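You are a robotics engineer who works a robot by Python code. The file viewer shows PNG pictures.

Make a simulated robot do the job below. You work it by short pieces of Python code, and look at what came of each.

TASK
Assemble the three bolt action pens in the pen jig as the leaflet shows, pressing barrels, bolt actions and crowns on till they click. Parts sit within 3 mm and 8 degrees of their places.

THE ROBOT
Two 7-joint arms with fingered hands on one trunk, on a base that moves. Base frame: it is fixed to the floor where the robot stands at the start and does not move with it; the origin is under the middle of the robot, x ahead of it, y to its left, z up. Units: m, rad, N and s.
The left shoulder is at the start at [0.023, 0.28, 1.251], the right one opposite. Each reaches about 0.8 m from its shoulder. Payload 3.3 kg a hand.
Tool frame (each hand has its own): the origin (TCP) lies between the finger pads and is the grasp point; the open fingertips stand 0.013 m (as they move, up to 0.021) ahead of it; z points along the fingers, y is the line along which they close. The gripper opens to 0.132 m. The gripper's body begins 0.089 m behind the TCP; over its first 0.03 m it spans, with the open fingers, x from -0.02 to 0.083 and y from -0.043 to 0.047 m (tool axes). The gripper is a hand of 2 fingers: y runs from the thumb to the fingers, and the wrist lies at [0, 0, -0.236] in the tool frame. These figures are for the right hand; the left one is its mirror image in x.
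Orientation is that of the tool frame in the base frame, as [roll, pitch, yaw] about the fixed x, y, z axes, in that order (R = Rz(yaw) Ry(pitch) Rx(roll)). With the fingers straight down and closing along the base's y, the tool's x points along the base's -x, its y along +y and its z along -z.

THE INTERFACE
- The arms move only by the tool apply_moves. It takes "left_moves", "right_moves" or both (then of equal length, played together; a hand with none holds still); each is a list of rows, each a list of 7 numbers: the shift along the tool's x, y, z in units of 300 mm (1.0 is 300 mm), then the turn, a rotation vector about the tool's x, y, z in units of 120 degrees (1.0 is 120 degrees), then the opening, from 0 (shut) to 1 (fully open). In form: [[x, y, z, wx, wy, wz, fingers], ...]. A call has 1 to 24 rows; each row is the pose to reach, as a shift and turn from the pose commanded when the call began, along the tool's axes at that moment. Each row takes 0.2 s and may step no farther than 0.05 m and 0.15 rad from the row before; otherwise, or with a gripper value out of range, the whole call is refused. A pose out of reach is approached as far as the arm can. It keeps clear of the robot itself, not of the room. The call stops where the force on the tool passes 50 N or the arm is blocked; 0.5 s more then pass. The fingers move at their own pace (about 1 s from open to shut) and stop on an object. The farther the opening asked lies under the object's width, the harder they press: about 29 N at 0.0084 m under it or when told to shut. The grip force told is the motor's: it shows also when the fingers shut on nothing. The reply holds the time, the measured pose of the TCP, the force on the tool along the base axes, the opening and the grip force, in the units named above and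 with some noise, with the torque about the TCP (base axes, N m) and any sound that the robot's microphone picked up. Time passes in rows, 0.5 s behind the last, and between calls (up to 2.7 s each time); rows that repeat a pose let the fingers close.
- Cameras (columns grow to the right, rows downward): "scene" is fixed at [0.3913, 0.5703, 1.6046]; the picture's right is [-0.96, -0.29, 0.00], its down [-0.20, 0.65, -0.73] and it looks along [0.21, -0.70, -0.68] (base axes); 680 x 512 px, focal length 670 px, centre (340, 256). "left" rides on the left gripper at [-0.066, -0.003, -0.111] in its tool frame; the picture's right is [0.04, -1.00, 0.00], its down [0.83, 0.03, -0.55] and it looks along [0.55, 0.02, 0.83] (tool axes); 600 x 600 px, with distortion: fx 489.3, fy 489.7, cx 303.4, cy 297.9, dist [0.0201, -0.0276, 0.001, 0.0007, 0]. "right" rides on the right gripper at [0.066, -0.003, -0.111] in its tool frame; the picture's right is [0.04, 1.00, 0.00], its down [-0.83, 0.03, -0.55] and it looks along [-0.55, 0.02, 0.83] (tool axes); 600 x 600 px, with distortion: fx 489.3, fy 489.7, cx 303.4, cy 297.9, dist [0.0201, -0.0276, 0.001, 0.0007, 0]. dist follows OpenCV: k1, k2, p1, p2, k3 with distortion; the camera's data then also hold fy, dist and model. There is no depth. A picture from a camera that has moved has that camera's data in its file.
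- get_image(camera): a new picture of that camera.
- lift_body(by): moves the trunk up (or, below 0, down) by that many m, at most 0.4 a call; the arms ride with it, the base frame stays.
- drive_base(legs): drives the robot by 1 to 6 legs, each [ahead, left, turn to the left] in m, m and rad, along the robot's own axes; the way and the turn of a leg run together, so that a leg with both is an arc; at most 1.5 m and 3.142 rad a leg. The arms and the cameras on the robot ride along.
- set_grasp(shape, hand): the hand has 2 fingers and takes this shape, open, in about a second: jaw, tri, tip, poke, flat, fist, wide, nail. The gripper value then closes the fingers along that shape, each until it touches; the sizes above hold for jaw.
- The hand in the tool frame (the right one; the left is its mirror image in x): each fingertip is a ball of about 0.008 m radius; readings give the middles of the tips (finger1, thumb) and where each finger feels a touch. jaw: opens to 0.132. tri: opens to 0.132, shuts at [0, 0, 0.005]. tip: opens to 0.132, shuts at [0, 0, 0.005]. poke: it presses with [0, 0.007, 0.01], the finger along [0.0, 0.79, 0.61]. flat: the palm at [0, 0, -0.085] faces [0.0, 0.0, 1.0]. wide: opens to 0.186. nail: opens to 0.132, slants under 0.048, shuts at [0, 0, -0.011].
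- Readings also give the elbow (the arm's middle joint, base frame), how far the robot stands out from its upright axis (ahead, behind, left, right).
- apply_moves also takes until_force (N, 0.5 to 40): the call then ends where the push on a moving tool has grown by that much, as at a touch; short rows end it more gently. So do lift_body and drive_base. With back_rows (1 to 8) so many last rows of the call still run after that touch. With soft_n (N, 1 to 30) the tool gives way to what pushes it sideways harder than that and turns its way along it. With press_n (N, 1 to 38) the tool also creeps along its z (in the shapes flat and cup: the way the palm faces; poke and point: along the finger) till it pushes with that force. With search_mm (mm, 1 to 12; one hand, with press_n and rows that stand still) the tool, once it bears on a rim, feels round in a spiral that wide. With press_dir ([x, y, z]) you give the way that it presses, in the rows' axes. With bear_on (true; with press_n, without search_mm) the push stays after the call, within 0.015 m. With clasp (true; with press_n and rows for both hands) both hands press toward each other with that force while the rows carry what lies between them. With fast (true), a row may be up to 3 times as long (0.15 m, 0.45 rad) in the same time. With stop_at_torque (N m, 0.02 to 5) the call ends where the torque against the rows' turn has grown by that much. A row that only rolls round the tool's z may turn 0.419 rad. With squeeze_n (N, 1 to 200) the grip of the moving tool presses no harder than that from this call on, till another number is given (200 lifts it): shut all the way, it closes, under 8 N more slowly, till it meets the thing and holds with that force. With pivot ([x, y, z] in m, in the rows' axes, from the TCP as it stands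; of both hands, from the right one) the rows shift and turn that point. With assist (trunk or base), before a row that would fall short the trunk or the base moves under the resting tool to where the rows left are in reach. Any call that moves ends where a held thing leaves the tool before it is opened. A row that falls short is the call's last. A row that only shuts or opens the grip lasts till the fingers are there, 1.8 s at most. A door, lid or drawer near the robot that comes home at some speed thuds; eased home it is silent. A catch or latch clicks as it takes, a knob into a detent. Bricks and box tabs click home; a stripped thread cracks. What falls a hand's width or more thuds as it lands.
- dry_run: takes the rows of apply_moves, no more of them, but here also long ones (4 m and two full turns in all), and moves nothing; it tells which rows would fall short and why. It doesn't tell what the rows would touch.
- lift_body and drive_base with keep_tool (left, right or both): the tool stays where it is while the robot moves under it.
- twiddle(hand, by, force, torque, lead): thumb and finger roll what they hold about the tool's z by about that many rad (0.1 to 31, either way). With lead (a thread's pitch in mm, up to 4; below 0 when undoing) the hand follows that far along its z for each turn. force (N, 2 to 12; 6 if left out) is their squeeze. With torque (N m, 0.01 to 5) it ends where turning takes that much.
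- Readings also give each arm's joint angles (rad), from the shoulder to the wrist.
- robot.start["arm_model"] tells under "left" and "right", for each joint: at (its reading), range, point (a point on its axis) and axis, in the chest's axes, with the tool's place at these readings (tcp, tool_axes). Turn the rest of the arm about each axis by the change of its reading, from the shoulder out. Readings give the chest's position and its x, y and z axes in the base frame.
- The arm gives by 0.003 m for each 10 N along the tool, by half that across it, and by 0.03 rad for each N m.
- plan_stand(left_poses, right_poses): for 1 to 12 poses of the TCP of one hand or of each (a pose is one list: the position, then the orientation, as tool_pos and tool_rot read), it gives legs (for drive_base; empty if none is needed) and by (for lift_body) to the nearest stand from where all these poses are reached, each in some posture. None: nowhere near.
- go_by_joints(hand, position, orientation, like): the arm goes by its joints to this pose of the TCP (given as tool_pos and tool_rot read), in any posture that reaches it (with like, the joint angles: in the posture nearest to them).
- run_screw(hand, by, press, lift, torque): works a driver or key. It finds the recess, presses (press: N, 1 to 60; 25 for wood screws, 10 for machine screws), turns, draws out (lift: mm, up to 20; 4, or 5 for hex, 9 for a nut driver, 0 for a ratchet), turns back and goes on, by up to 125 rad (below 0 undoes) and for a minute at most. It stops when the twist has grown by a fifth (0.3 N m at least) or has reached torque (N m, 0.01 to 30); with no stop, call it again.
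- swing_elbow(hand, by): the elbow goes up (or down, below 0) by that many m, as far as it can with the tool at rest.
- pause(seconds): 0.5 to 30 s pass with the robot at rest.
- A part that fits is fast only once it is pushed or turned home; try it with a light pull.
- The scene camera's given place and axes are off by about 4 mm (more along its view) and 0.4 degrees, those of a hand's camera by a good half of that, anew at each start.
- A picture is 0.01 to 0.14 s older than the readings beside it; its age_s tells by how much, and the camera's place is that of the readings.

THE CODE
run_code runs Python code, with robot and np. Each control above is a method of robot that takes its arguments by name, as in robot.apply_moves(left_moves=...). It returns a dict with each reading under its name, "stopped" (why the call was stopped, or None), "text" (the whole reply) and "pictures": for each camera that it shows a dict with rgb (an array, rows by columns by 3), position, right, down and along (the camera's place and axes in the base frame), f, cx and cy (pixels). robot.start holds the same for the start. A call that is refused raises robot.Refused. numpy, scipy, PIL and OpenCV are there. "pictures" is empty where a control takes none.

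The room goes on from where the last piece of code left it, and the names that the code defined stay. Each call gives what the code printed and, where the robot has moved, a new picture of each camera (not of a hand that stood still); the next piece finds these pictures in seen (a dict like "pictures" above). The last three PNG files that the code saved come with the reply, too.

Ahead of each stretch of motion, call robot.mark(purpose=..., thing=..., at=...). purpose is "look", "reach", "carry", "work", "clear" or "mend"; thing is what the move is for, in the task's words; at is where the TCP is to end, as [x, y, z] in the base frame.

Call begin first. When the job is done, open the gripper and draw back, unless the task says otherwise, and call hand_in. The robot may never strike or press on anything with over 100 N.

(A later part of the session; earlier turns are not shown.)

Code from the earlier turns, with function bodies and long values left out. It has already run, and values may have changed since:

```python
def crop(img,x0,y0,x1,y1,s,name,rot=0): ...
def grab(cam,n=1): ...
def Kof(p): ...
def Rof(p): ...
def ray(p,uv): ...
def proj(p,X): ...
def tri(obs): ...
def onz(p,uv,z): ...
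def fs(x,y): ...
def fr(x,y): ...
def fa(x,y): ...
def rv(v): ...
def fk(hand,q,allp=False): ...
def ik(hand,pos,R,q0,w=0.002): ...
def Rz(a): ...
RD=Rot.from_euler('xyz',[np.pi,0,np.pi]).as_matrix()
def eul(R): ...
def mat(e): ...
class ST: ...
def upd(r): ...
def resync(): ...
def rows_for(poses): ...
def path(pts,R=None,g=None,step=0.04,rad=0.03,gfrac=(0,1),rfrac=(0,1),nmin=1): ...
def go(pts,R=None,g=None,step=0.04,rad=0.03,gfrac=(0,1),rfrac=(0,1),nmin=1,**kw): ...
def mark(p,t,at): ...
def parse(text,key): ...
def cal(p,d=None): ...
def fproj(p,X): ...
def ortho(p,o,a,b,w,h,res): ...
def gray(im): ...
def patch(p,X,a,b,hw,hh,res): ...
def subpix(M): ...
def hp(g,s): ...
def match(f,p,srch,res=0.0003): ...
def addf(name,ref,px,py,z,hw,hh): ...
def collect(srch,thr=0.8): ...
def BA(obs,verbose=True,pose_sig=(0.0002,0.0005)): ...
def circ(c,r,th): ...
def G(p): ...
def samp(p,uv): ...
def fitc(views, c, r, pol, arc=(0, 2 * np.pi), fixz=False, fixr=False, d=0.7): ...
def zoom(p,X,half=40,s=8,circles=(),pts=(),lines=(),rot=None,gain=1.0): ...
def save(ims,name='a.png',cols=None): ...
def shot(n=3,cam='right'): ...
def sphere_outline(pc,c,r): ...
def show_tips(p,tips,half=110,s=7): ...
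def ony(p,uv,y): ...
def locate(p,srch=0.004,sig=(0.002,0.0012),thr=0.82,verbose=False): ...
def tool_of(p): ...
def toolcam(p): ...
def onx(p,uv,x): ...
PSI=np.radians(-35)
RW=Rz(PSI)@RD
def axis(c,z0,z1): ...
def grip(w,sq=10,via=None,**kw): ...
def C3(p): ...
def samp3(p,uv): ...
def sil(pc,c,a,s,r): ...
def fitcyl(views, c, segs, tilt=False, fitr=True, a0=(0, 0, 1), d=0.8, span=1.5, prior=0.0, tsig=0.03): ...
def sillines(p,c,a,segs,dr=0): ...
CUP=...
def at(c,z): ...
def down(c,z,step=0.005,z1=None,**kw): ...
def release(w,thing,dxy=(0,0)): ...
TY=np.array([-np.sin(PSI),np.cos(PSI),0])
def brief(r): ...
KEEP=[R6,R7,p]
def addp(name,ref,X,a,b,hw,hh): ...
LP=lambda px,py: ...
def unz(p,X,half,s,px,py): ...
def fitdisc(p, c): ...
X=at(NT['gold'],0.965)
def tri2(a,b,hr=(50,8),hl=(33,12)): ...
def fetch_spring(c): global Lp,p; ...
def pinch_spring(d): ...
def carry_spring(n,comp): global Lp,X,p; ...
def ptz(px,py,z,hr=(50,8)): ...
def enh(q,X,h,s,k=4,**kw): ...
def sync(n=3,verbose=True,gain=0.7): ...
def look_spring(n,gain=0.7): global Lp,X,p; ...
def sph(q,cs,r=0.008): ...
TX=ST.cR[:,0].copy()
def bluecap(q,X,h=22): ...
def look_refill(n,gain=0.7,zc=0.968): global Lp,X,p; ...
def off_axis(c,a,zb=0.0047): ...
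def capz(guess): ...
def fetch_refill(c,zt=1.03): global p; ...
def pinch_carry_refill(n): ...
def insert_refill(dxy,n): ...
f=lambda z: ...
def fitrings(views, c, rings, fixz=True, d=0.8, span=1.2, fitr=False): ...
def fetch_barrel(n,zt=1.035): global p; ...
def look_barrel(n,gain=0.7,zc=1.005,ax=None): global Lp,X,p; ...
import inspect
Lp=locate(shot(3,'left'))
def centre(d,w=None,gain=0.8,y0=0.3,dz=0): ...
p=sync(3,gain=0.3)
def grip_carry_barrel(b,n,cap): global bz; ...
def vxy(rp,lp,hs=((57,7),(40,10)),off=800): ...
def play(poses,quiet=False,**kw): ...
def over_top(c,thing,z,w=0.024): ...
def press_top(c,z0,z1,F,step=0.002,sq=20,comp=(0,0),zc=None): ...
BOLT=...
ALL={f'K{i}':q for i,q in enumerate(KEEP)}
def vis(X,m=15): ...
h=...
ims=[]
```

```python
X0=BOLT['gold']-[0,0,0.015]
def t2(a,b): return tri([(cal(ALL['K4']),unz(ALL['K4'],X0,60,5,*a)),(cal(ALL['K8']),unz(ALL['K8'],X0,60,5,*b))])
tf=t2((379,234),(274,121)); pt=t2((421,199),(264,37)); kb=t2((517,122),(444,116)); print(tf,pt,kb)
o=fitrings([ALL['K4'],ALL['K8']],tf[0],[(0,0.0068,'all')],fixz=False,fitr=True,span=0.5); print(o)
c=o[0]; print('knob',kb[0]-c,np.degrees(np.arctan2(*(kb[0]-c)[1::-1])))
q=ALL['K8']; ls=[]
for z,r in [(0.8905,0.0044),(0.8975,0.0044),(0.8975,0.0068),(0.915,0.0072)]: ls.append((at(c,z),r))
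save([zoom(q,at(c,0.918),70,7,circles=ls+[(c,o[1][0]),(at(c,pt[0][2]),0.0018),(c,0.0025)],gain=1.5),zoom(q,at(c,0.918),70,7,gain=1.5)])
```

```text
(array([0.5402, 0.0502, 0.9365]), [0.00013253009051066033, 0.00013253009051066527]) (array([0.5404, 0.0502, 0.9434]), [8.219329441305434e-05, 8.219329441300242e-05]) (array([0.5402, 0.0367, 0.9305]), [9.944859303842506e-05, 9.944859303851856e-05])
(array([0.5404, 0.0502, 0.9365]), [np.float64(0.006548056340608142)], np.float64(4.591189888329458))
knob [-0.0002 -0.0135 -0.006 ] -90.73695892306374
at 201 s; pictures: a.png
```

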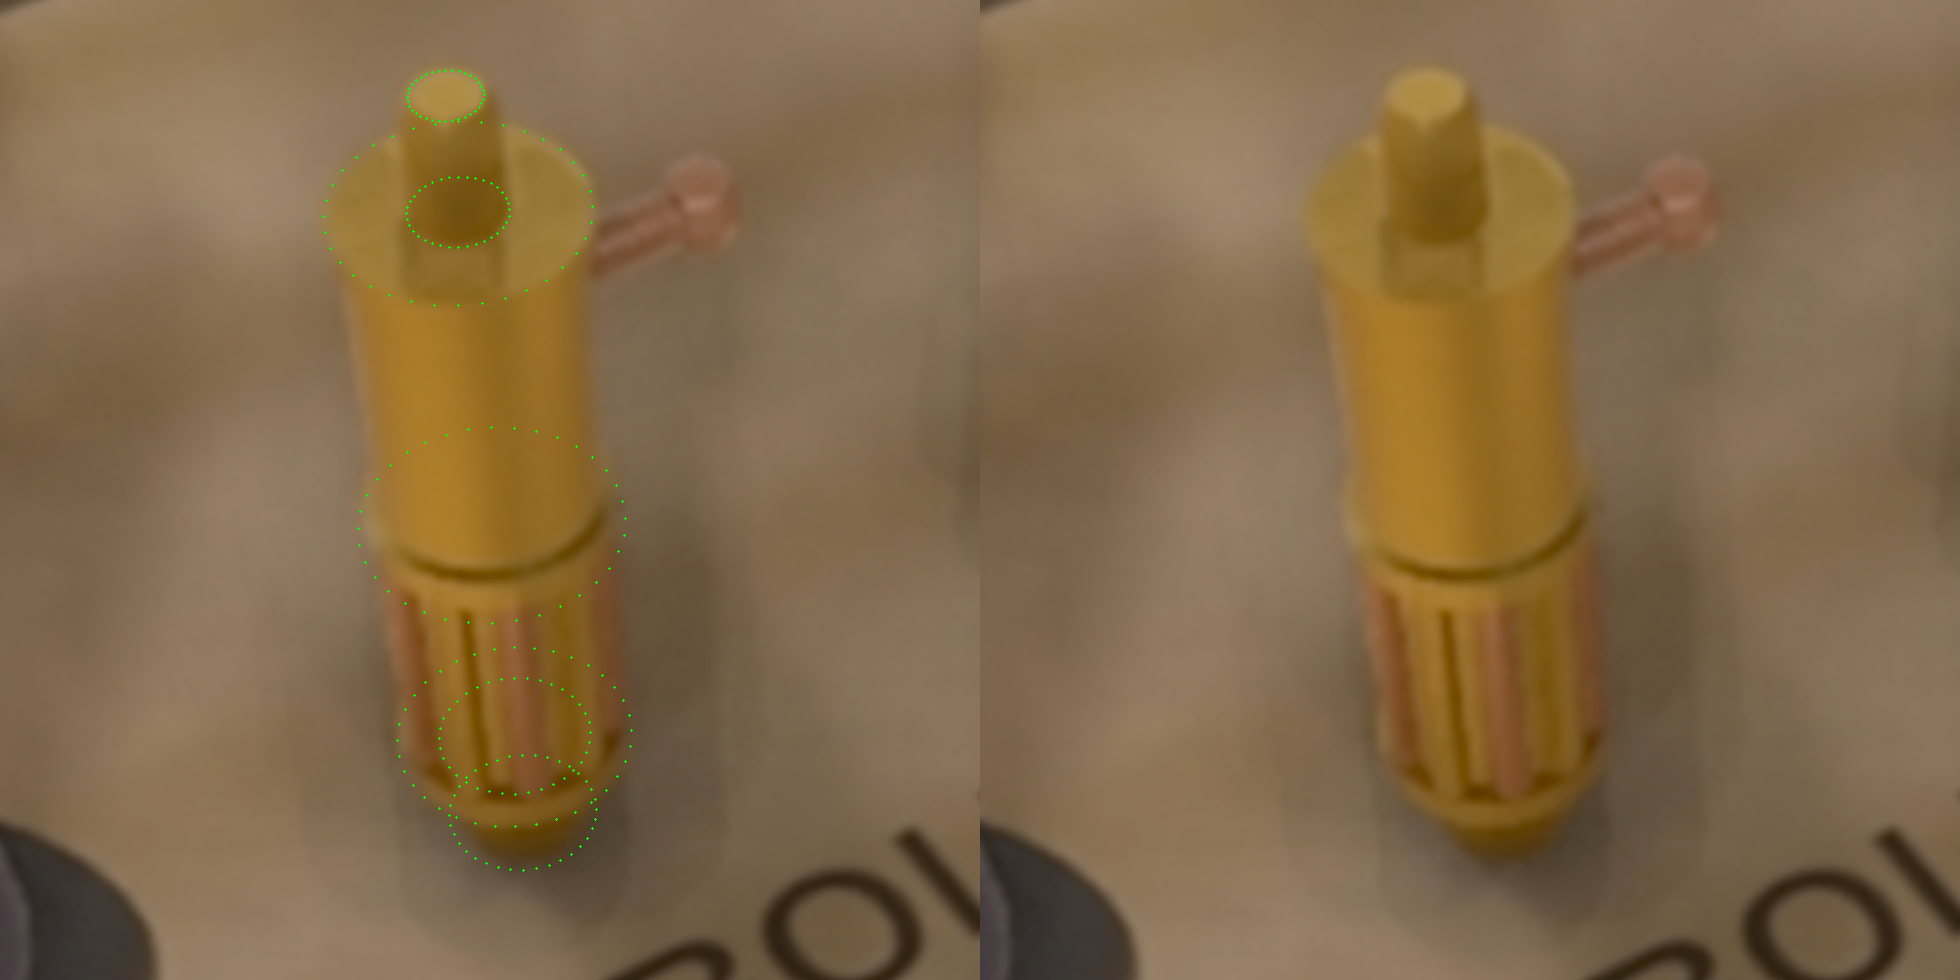

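```python
RBo=[(0,0.00655,'all'),(0.0069,0.0018,'all')]
BOLT['gold']=c.copy()
for n,gs in (('black',(0.5398,0.0042)),('silver',(0.5393,-0.0418))):
    o=fitrings([ALL['K8']]+([ALL['K4']] if n=='black' else []),at(gs,0.9365),[(0,0.00655,'all')],span=0.8); print(n,o); BOLT[n]=o[0]
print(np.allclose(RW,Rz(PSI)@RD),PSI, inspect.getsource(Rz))
def Ryaw(deg): return rv(np.array([0,0,np.radians(deg)]))@RD
for deg in (-60,-65):
    R=Ryaw(deg)
    poses=[(at(ST.cp,1.04),ST.cR,0.2)]+[(at(BOLT[n],0.935),R,0.2) for n in BOLT]+[(at(CUP[n],z),R,0.2) for n in CUP for z in (1.08,1.03)]
    print(deg,robot.dry_run(right_moves=rows_for(poses))['text'])
print(ST.r['right_joints'] if 'right_joints' in ST.r else [k for k in ST.r])
print([j['range'] for j in robot.start['arm_model']['right']['joints']] if 'joints' in robot.start['arm_model']['right'] else robot.start['arm_model']['right'].keys())
```

```text
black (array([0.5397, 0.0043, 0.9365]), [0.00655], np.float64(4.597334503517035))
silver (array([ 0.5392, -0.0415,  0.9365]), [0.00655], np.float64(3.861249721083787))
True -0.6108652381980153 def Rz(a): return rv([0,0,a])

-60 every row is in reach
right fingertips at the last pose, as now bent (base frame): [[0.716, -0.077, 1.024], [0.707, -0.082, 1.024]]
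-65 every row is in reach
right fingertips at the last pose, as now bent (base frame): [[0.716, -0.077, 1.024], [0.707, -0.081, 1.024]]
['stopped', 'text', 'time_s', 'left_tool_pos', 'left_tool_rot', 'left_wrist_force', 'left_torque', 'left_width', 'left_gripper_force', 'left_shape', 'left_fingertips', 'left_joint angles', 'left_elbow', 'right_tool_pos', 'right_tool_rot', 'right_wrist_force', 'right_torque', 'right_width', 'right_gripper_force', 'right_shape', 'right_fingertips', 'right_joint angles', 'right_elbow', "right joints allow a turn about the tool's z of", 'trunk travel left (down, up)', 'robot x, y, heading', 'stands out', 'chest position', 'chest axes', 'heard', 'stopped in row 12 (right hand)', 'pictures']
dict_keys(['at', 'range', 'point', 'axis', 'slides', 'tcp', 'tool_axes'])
at 201 s; pictures: scene
```

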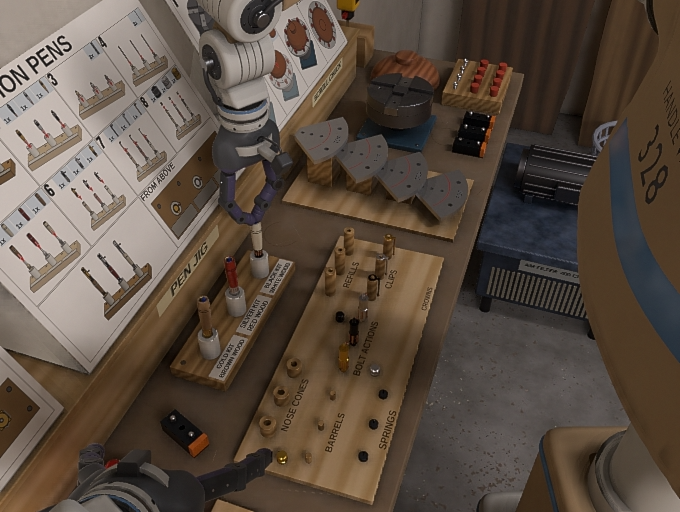

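```python
def setyaw(deg):
    global PSI,RW,TX,TY
    PSI=np.radians(deg); RW=Rz(PSI)@RD; TX=RW[:,0].copy(); TY=RW[:,1].copy()
def fetch_bolt(n,zt=1.035):
    global p
    setyaw(-63)
    c=BOLT[n]; mark('reach',n+' bolt action',at(c,0.935))
    h=c-0.0004*TY
    go([at(ST.cp,zt),at(h,zt-0.02),at(h,0.960)],g=0.024/0.132,R=RW,rad=0.025,nmin=10,rfrac=(0.1,0.9))
    p=sync(3); KEEP.append(p)
    o=fitrings([p],c,RBo,span=0.8); print(o); c=o[0]; h=c-0.0004*TY
    go([at(h,0.95),at(h,0.935)],nmin=4)
    p=sync(3,gain=0.45)
    o=fitrings([p],c,RBo,span=0.8); c=o[0]; BOLT[n]=c
    d=ST.cR.T@(at(c,0.930)-ST.tp)*1e3; print(o,'in tool',d)
    save([zoom(p,c,70,6,pts=[ST.tp-[0,0,.005],c+[0,-0.0135,-0.006]],circles=[(c,.00655),(c+[0,0,.0069],.0018)],gain=1.4)],'b.png')
    return c,d
c,d=fetch_bolt('gold')
```

```text
t 204.1 pos [0.542  0.0504 0.958 ] F [-0.2, 0.2, -0.6] T [-0.01, 0.0, -0.01] w 0.0236 gf 0.1 stop None fingertips: [[-0.0004, 0.02, 0.005], [0.0001, -0.0203, 0.0049]]
 true tcp [0.5419 0.0514 0.9597] vs cmd mm [ 1.86  1.43 -0.34] rot err [5.3 5.7 1.3] nf 8
(array([0.5404, 0.05  , 0.9365]), [0.00655, 0.0018], np.float64(7.487387006511158))
t 205.3 pos [0.5396 0.05   0.9334] F [0.8, 0.6, 0.5] T [0.03, 0.0, 0.01] w 0.0237 gf 0.0 stop None fingertips: [[-0.0004, 0.02, 0.005], [0.0001, -0.0203, 0.0049]]
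no features
 true tcp [0.5404 0.0466 0.9353] vs cmd mm [ 0.31 -3.22  0.31] rot err [4.  7.9 0.1] nf 0
(array([0.539 , 0.0486, 0.9365]), [0.00655, 0.0018], np.float64(5.525875146408723)) in tool [ 2.4339 -0.3462  5.3124]
at 205 s; pictures: scene, right, b.png
```

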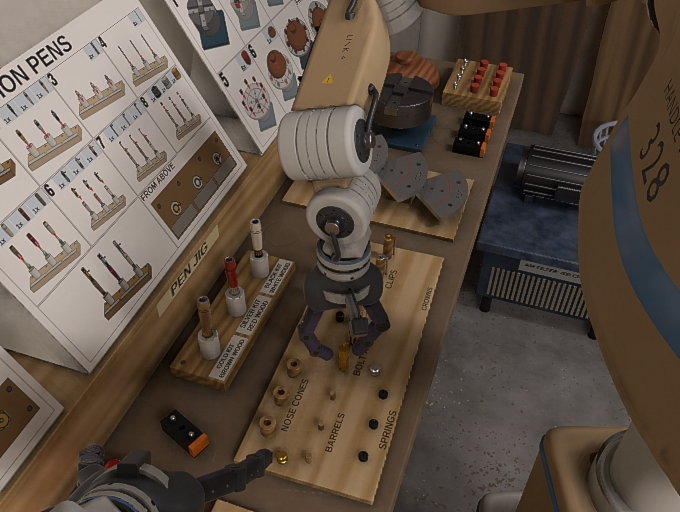

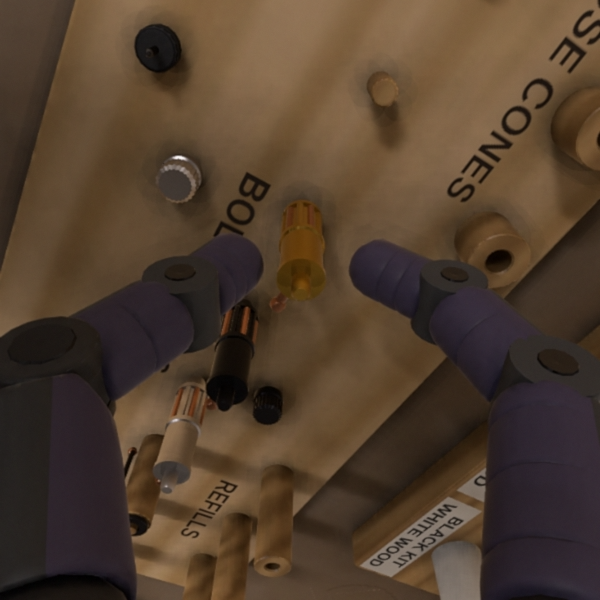

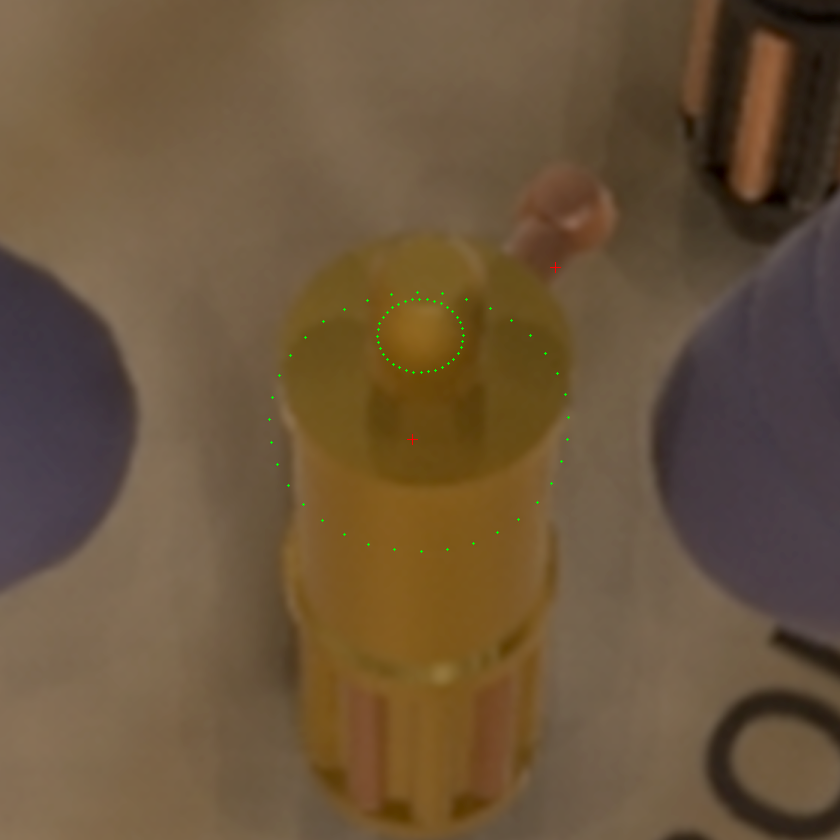

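```python
ST.cp=at(np.array([0.5404,0.050,0])-0.0004*TY,0.935)
q0=shot(4)
for s_ in (0.004,0.006,0.008):
    q=locate(q0,srch=s_,verbose=True)
    print(tool_of(q)[0])
```

```text
no features
[0.5404 0.0466 0.9353]
loc right ['CONES', 'REFILLS', 'BLACK', 'BKIT', 'RE', 'LLS', 'FIL'] dp [ 0.52  3.82 -1.11] dr [-0.3  0.7 -0.2] rms 0.11
[0.541  0.0505 0.9342]
loc right ['CONES', 'REFILLS', 'BLACK', 'BKIT', 'RE', 'LLS', 'FIL'] dp [ 0.52  3.82 -1.11] dr [-0.3  0.7 -0.2] rms 0.11
[0.541  0.0505 0.9342]
at 205 s; pictures: none, as the robot has not moved
```

```python
d_=list(locate.__defaults__); d_[0]=0.007; locate.__defaults__=tuple(d_)
BOLT['gold']=np.array([0.5404,0.0501,0.9365])
def meas_bolt(n,gain=0.45):
    global p
    p=sync(4,gain=gain); c=BOLT[n]
    o=fitrings([p],c,RBo,span=0.6); c=o[0]
    d=ST.cR.T@(at(c,0.930)-ST.tp)*1e3; print(o,'in tool',d)
    save([zoom(p,c,70,6,pts=[ST.tp-[0,0,.005],c+[0,-0.0135,-0.006]],circles=[(c,.00655),(c+[0,0,.0069],.0018)],gain=1.4)],'b.png')
    return c,d
c,d=meas_bolt('gold'); KEEP.append(p)
```

```text
true tcp [0.541  0.0505 0.9342] vs cmd mm [ 0.94  0.65 -0.77] rot err [4.  7.3 0.6] nf 7
(array([0.5405, 0.0501, 0.9365]), [0.00655, 0.0018], np.float64(7.09403677890385)) in tool [-0.0887 -0.5468  4.2265]
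at 205 s; pictures: b.png
```

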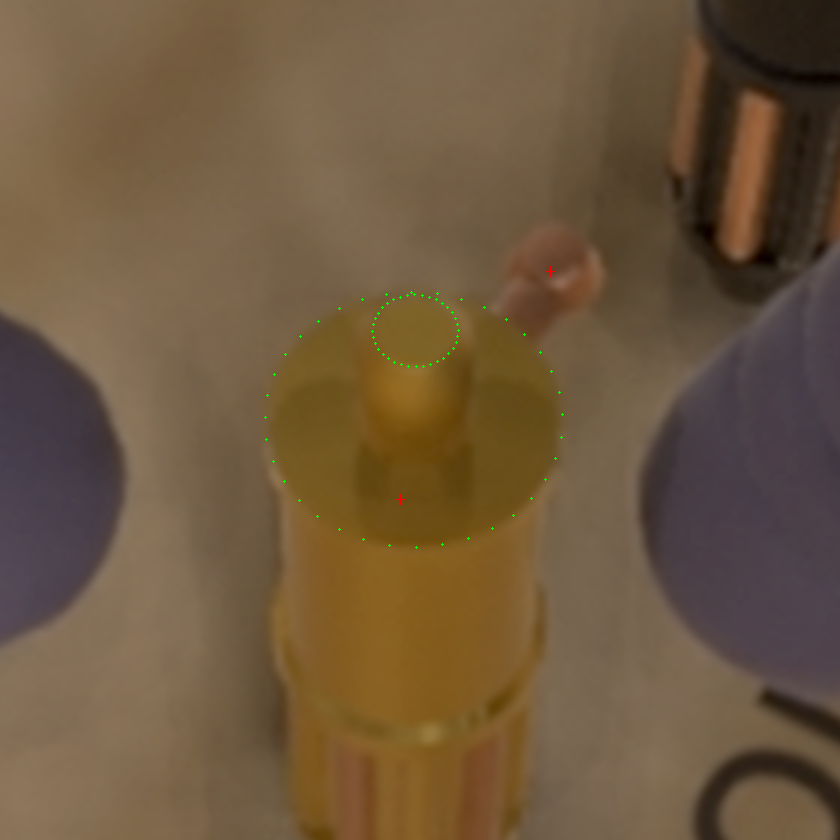

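```python
TOP={'gold':np.array([0.7147,0.0772,0.9995]),'silver':np.array([0.713,0.003,0.9995]),'black':np.array([0.708,-0.080,0.9995])}
def look2(n,gain=0.7,zc=1.005,h=(57,7),hl=(40,10),circles=()):
    global p,Lp,X
    p=sync(4,gain=gain); Lp=locate(shot(6,'left'))
    ax=CUP[n]; X=at(ax,zc)
    save([zoom(p,X,*h,lines=axis(ax,0.9365,1.07),gain=1.4,circles=circles),zoom(Lp,X,*hl,lines=axis(ax,0.9365,1.07),gain=1.4)])
def grip_carry_bolt(n,d):
    global bz,offt
    c=ST.cp+0.7e-3*((d[1]-0.4)*TY+d[0]*TX)*(1 if np.hypot(d[0],d[1]-0.4)>0.7 else 0)
    r=play([(c,ST.cR,0.0215/0.132),(c,ST.cR,0.0)],squeeze_n=6)
    t=r.get('right_touch',[])
    if len(t)==2 and abs(np.mean([q[0] for q in t]))<0.0015:
        q=sync(3,gain=0); o=fitrings([q],BOLT[n],RBo,span=0.6); offt=ST.cR.T@(o[0]-ST.tp); print('in tool',offt*1e3)
        bz=ST.tp[2]-0.8905
        setyaw(-64.85); c=TOP[n]-RW@offt
        mark('carry',n+' bolt action',at(c,0.9965+bz))
        go([at(ST.cp,1.062),at(c,1.062),at(c,0.9995+bz+0.007)],R=RW,rad=0.035,step=0.035,nmin=13,rfrac=(0.3,0.8))
        look2(n)
    else: print('not carried')
grip_carry_bolt('gold',d)
```

```text
t 206.8 pos [0.539  0.0481 0.9332] F [0.1, 0.9, -0.8] T [-0.01, 0.04, 0.01] w 0.0105 gf 5.9 stop None fingertips: [[-0.0002, 0.0131, 0.005], [0.0005, -0.0132, 0.0042]] | touch: [[0.001, 0.0066, 0.0049], [-0.0005, -0.0055, 0.0039]]
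 true tcp [0.5395 0.0498 0.9344] vs cmd mm [-0.43  0.04 -0.24] rot err [4.9 6.  1.6] nf 6
in tool [-1.0635  1.3193 -2.0901]
t 210.7 pos [0.7122 0.0743 1.0499] F [0.2, 0.7, -0.2] T [-0.01, 0.02, -0.02] w 0.0097 gf 6.5 stop None fingertips: [[-0.0002, 0.0131, 0.005], [0.0, -0.0118, 0.0035]] | touch: [[0.0005, 0.0073, 0.0046], [-0.0006, -0.0061, 0.0053]]
 true tcp [0.7131 0.0763 1.0495] vs cmd mm [ 0.05 -1.31 -0.9 ] rot err [ 1.7  3.  -2.8] nf 10
at 211 s; pictures: scene, right, a.png
```

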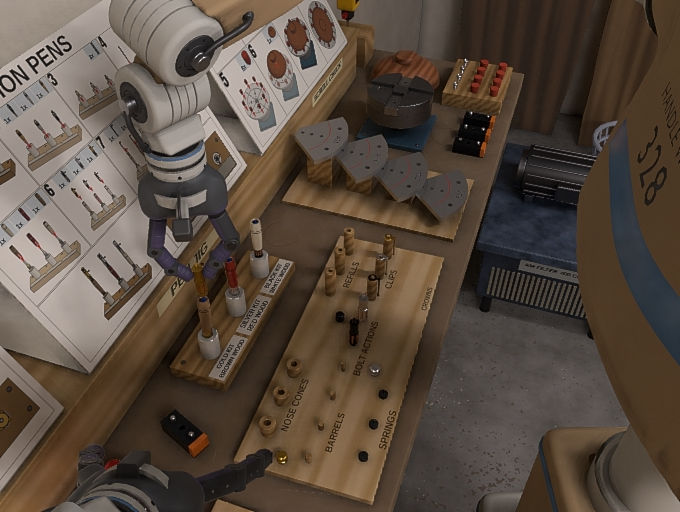

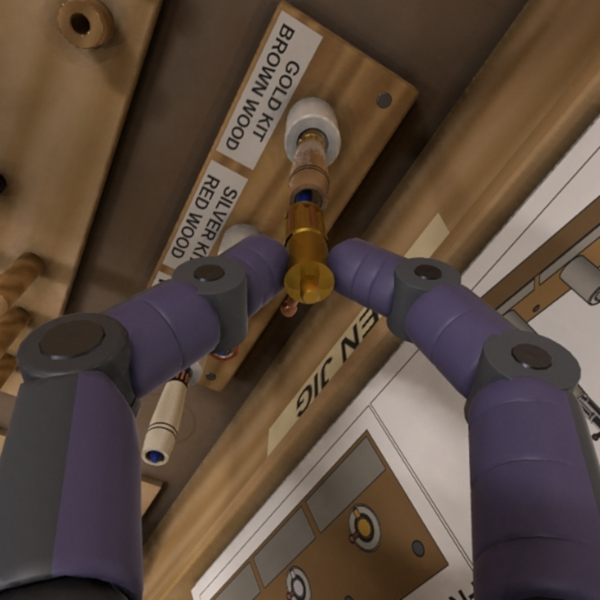

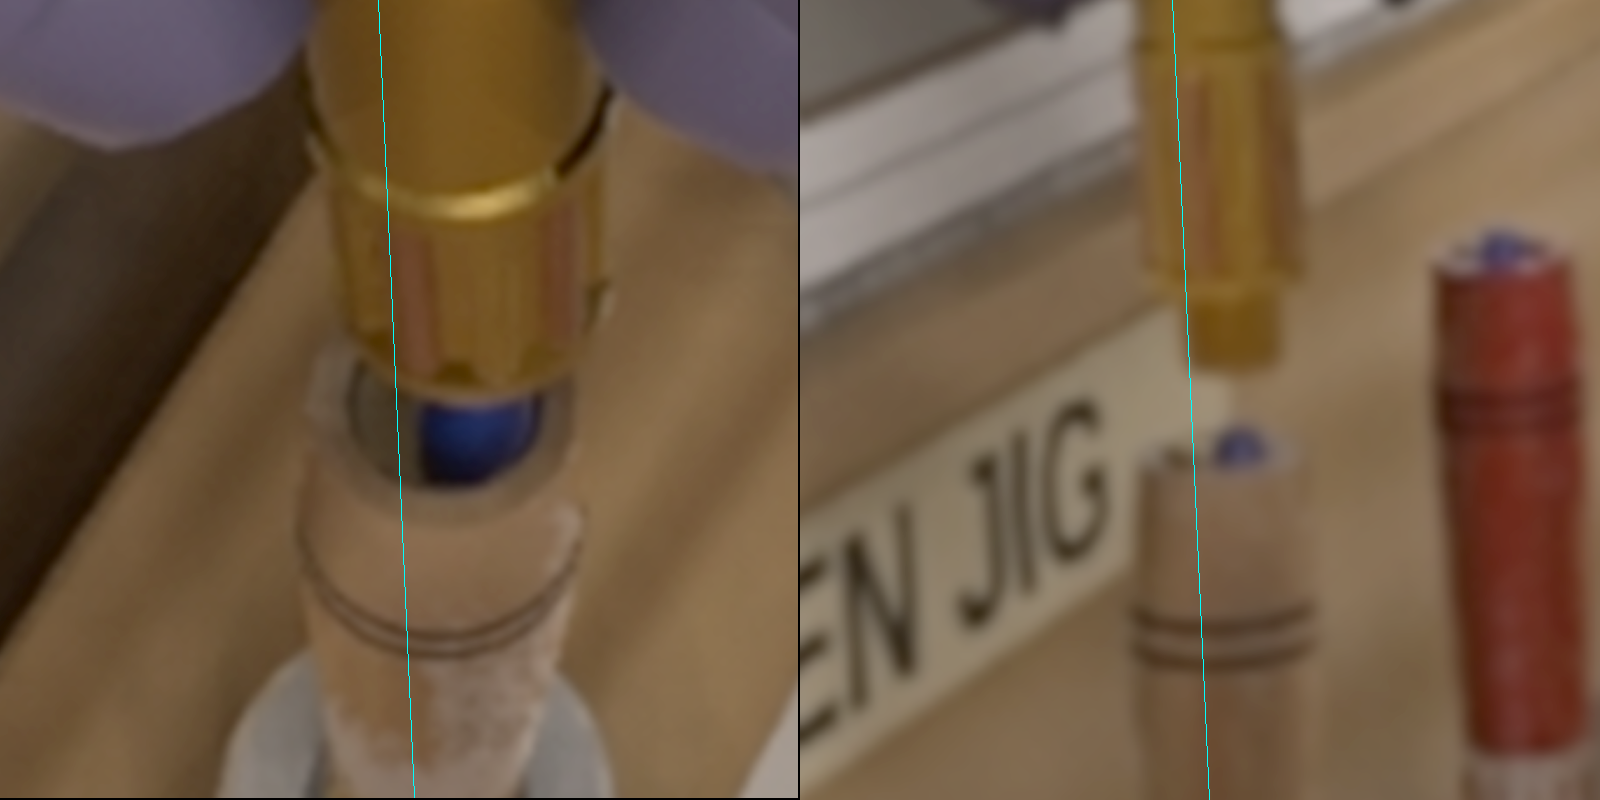

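```python
q=KEEP[-1]; c=BOLT['gold']
vs=[q,ALL['K8'],ALL['K4']]
save([zoom(v,at(c,0.908),50,6,circles=[(at(c,0.8975),0.0068),(at(c,0.9175),0.0072)],gain=1.6) for v in vs]+[zoom(v,at(c,0.908),50,6,gain=1.6) for v in vs],'b.png',3)
ot=fitrings([p],at(ST.tp+RW@offt,ST.tp[2]-bz+0.046),RBo,span=0.6); print('top',ot,ST.cR.T@(ot[0]-ST.tp)*1e3)
ob=fitrings([p],TOP['gold'],[(0,0.0049,'near'),(0,0.0067,'near')],span=0.8); print('barrel',ob)
osd=fitrings([p],at(ot[0],ot[0][2]-0.039),[(0,0.0068,'near')],span=0.8); print('shoulder',osd)
save([zoom(p,X+[0,0,.01],70,6,circles=[(ot[0],.00655),(ob[0],.0049),(ob[0],.0067),(osd[0],.0068)],gain=1.5),zoom(Lp,X+[0,0,.01],42,10,circles=[(ot[0],.00655),(ob[0],.0067),(osd[0],.0068),(osd[0]-[0,0,.007],.0042)],gain=1.5)])
```

```text
top (array([0.7151, 0.0762, 1.0516]), [0.00655, 0.0018], np.float64(9.887372759446762)) [-0.9259  1.7681 -2.0901]
barrel (array([0.7144, 0.0774, 0.9995]), [0.0049, 0.0067], np.float64(4.95840412941178))
shoulder (array([0.714 , 0.0759, 1.0126]), [0.0068], np.float64(2.2809198363916363))
at 211 s; pictures: b.png, a.png
```

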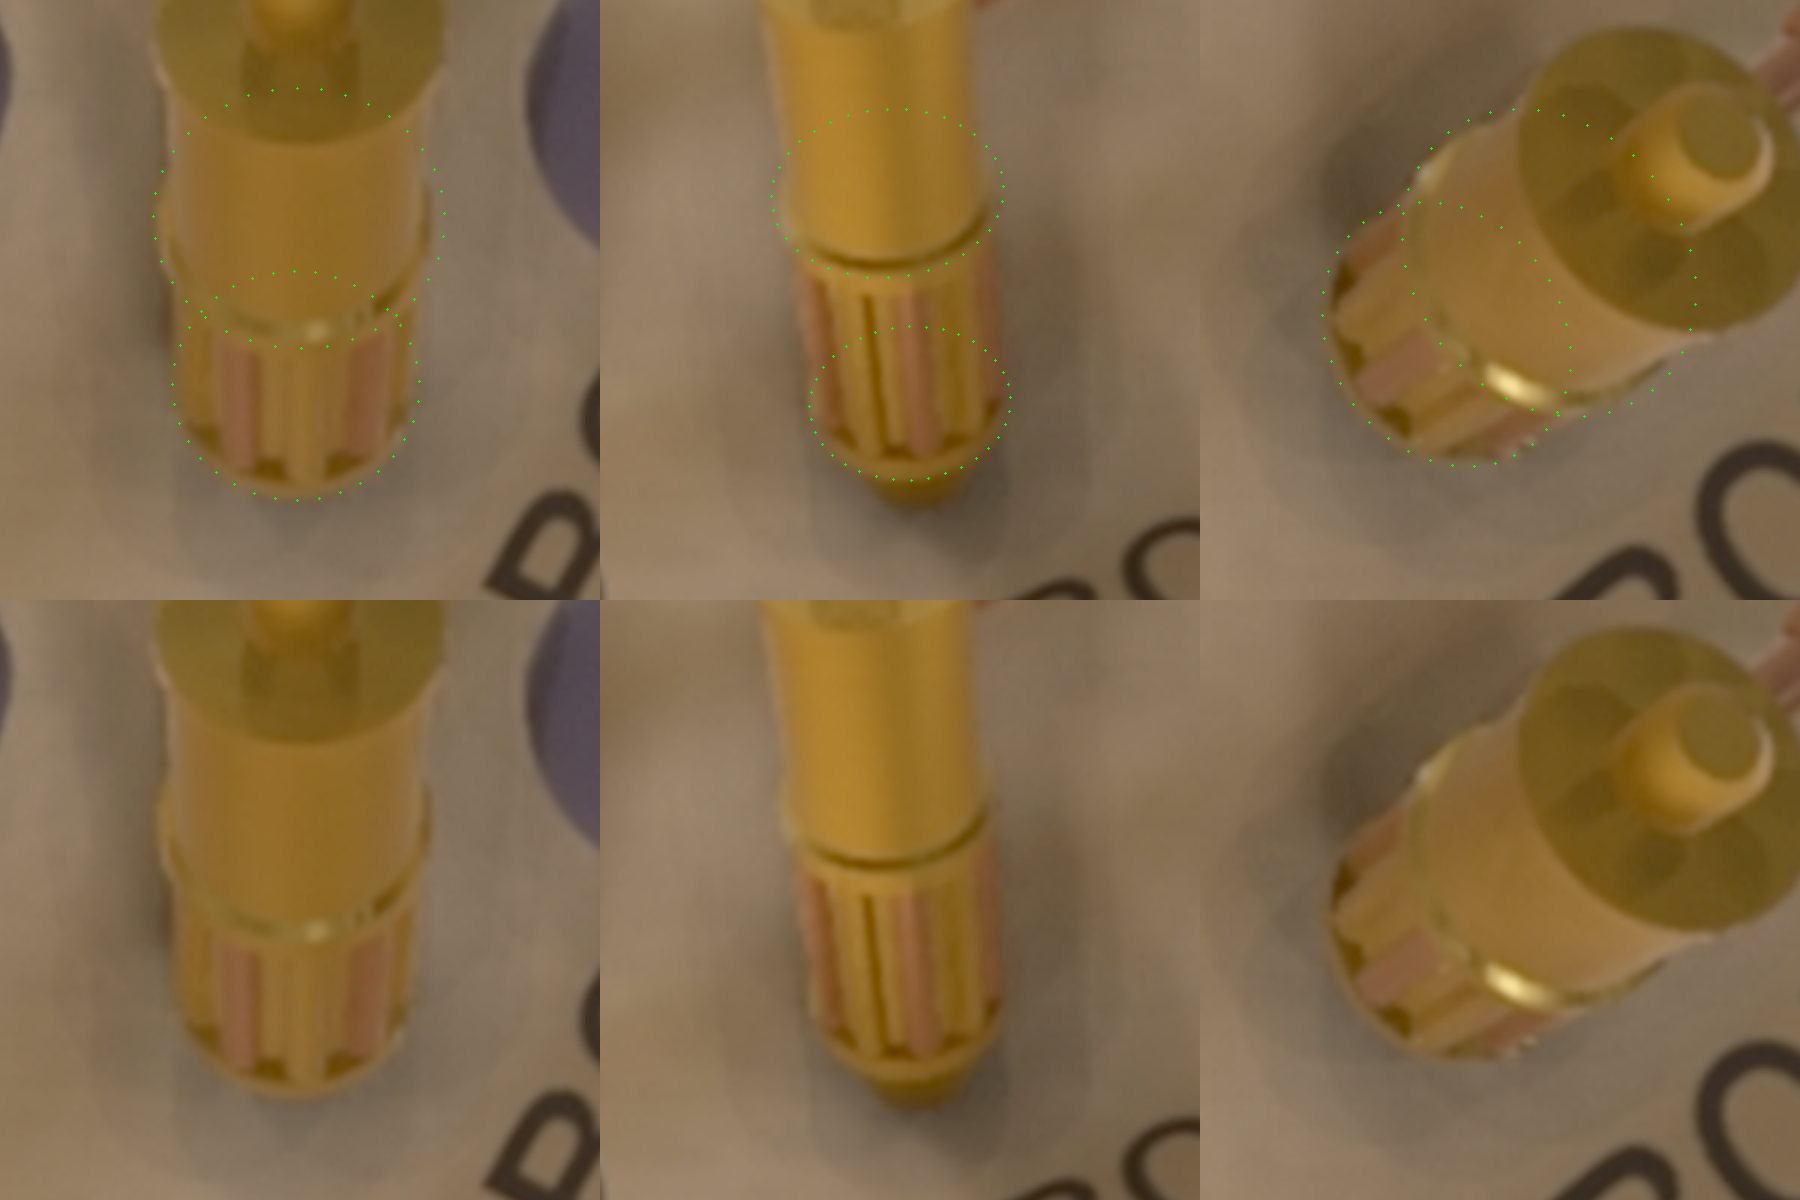

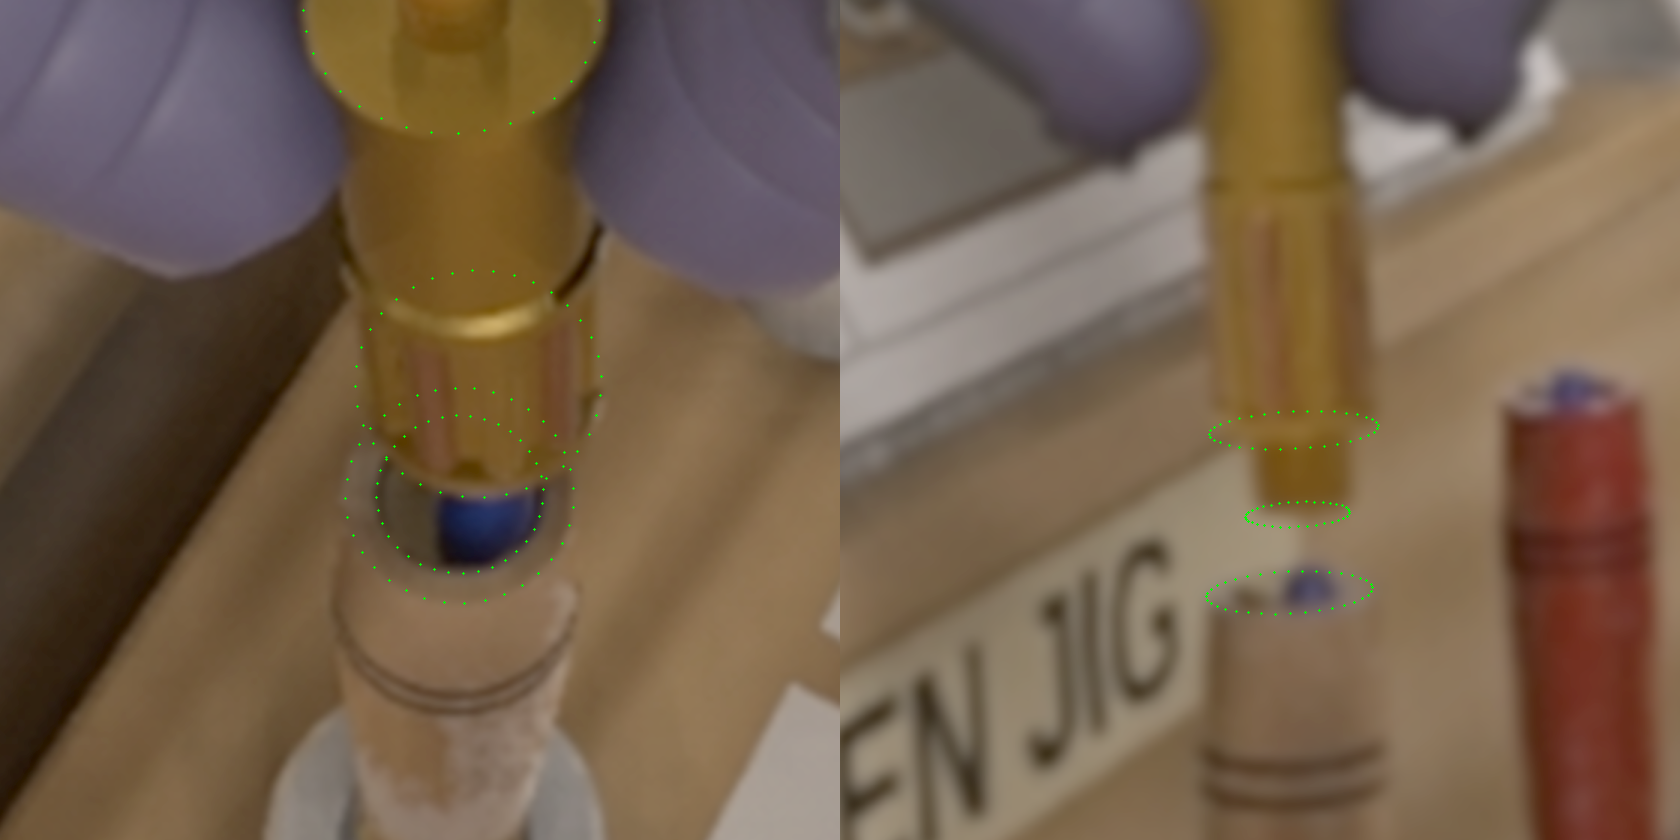

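```python
bot=ot[0]+(osd[0]-ot[0])*46/39-[0.0002,0,0]; TOP['gold']=ob[0]
h=ST.tp[:2]+(ob[0]-bot)[:2]; print(bot,h)
mark('carry','gold bolt action',at(h,0.9955+bz))
poses=[(at(h,z+bz),ST.cR,0) for z in (1.004,1.0025,1.001,0.9995,0.998,0.9965,0.995,0.9935)]
r=play(poses,until_force=3.5)
look2('gold',gain=0.5); print('bottom z',ST.tp[2]-bz)
```

```text
[0.7135 0.0759 1.0056] [0.7139 0.0779]
t 212.6 pos [0.7127 0.0767 1.0426] F [-0.2, -0.8, 0.3] T [-0.01, -0.01, 0.02] w 0.0097 gf 5.7 stop stopped in row 7 (right hand): the force on the tool changed by as much as was asked; the commanded pose now lies on the row's line, as far along as the tool got fingertips: [[-0.0002, 0.0131, 0.005], [0.0, -0.0118, 0.0035]] | touch: [[0.0003, 0.0069, 0.0053], [0.0001, -0.0062, 0.0045]]
 true tcp [0.7145 0.0783 1.0432] vs cmd mm [0.52 0.44 0.1 ] rot err [ 2.3  5.1 -2.9] nf 10
bottom z 0.9992855381822361
at 213 s; pictures: scene, right, a.png
```

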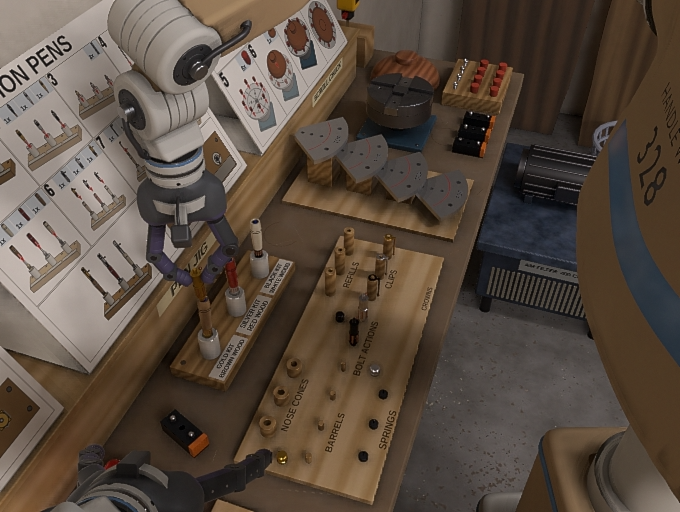

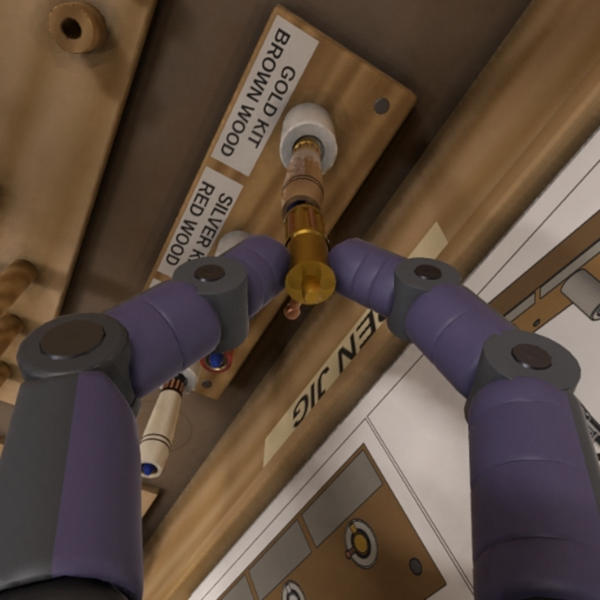

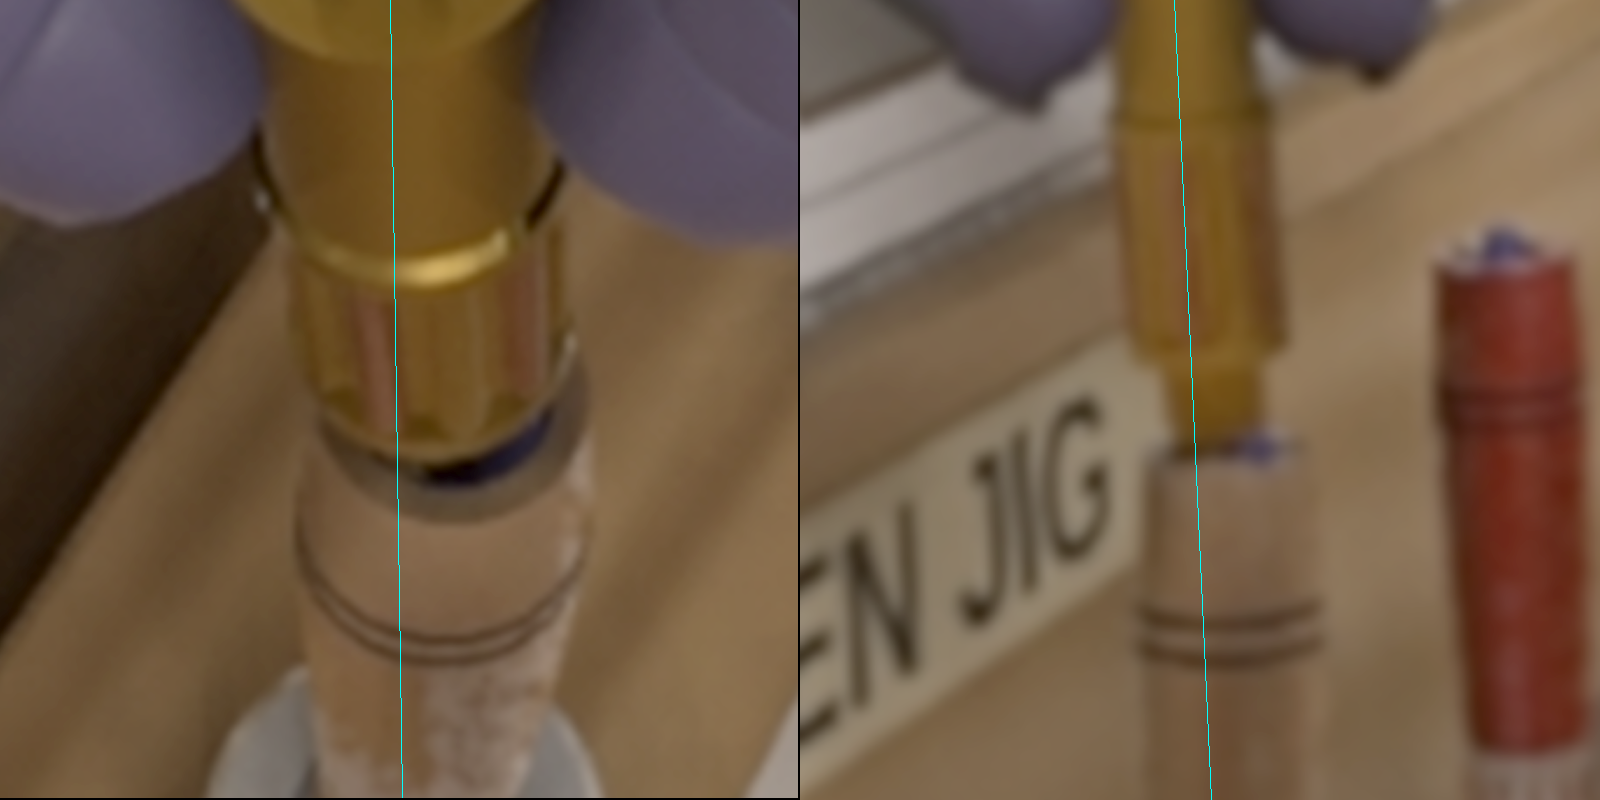

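```python
def meas_in(n,dr=0.0):
    ot=fitrings([p],at(ST.tp+ST.cR@offt,ST.tp[2]-bz+0.046),RBo,span=0.6)[0]
    ob=fitrings([p],TOP[n],[(0,0.0049,'near'),(0,0.0067,'near')],span=0.8)[0]
    osd=fitrings([p],at(ot,ot[2]-0.039),[(0,0.00665,'near')],span=0.8)[0]
    bot=ot+(osd-ot)*46/39
    print('top',ot,'shoulder',osd,'bot',bot,'barrel',ob,'diff mm',((ob-bot)*1e3).round(2))
    Y=at(ob,1.003)
    save([zoom(p,Y,35,12,circles=[(ob,.0049),(ob,.0067),(osd,.00665)],gain=1.7),zoom(Lp,Y,21,20,circles=[(ob,.0067),(osd,.00665),(bot,.0038)],gain=1.5)])
    return ot,osd,bot,ob
Lp=locate(shot(12,'left'))
ot,osd,bot,ob=meas_in('gold')
save([zoom(Lp,at(ob,1.0),21,20,gain=1.5),zoom(Lp,at(BOLT['gold'],0.897),21,20,gain=1.5,circles=[(at(BOLT['gold'],0.8905),0.003)])],'b.png')
```

```text
top [0.7169 0.0783 1.0453] shoulder [0.7132 0.0793 1.0063] bot [0.7125 0.0795 0.9993] barrel [0.7143 0.0769 0.9995] diff mm [ 1.79 -2.57  0.21]
at 213 s; pictures: a.png, b.png
```

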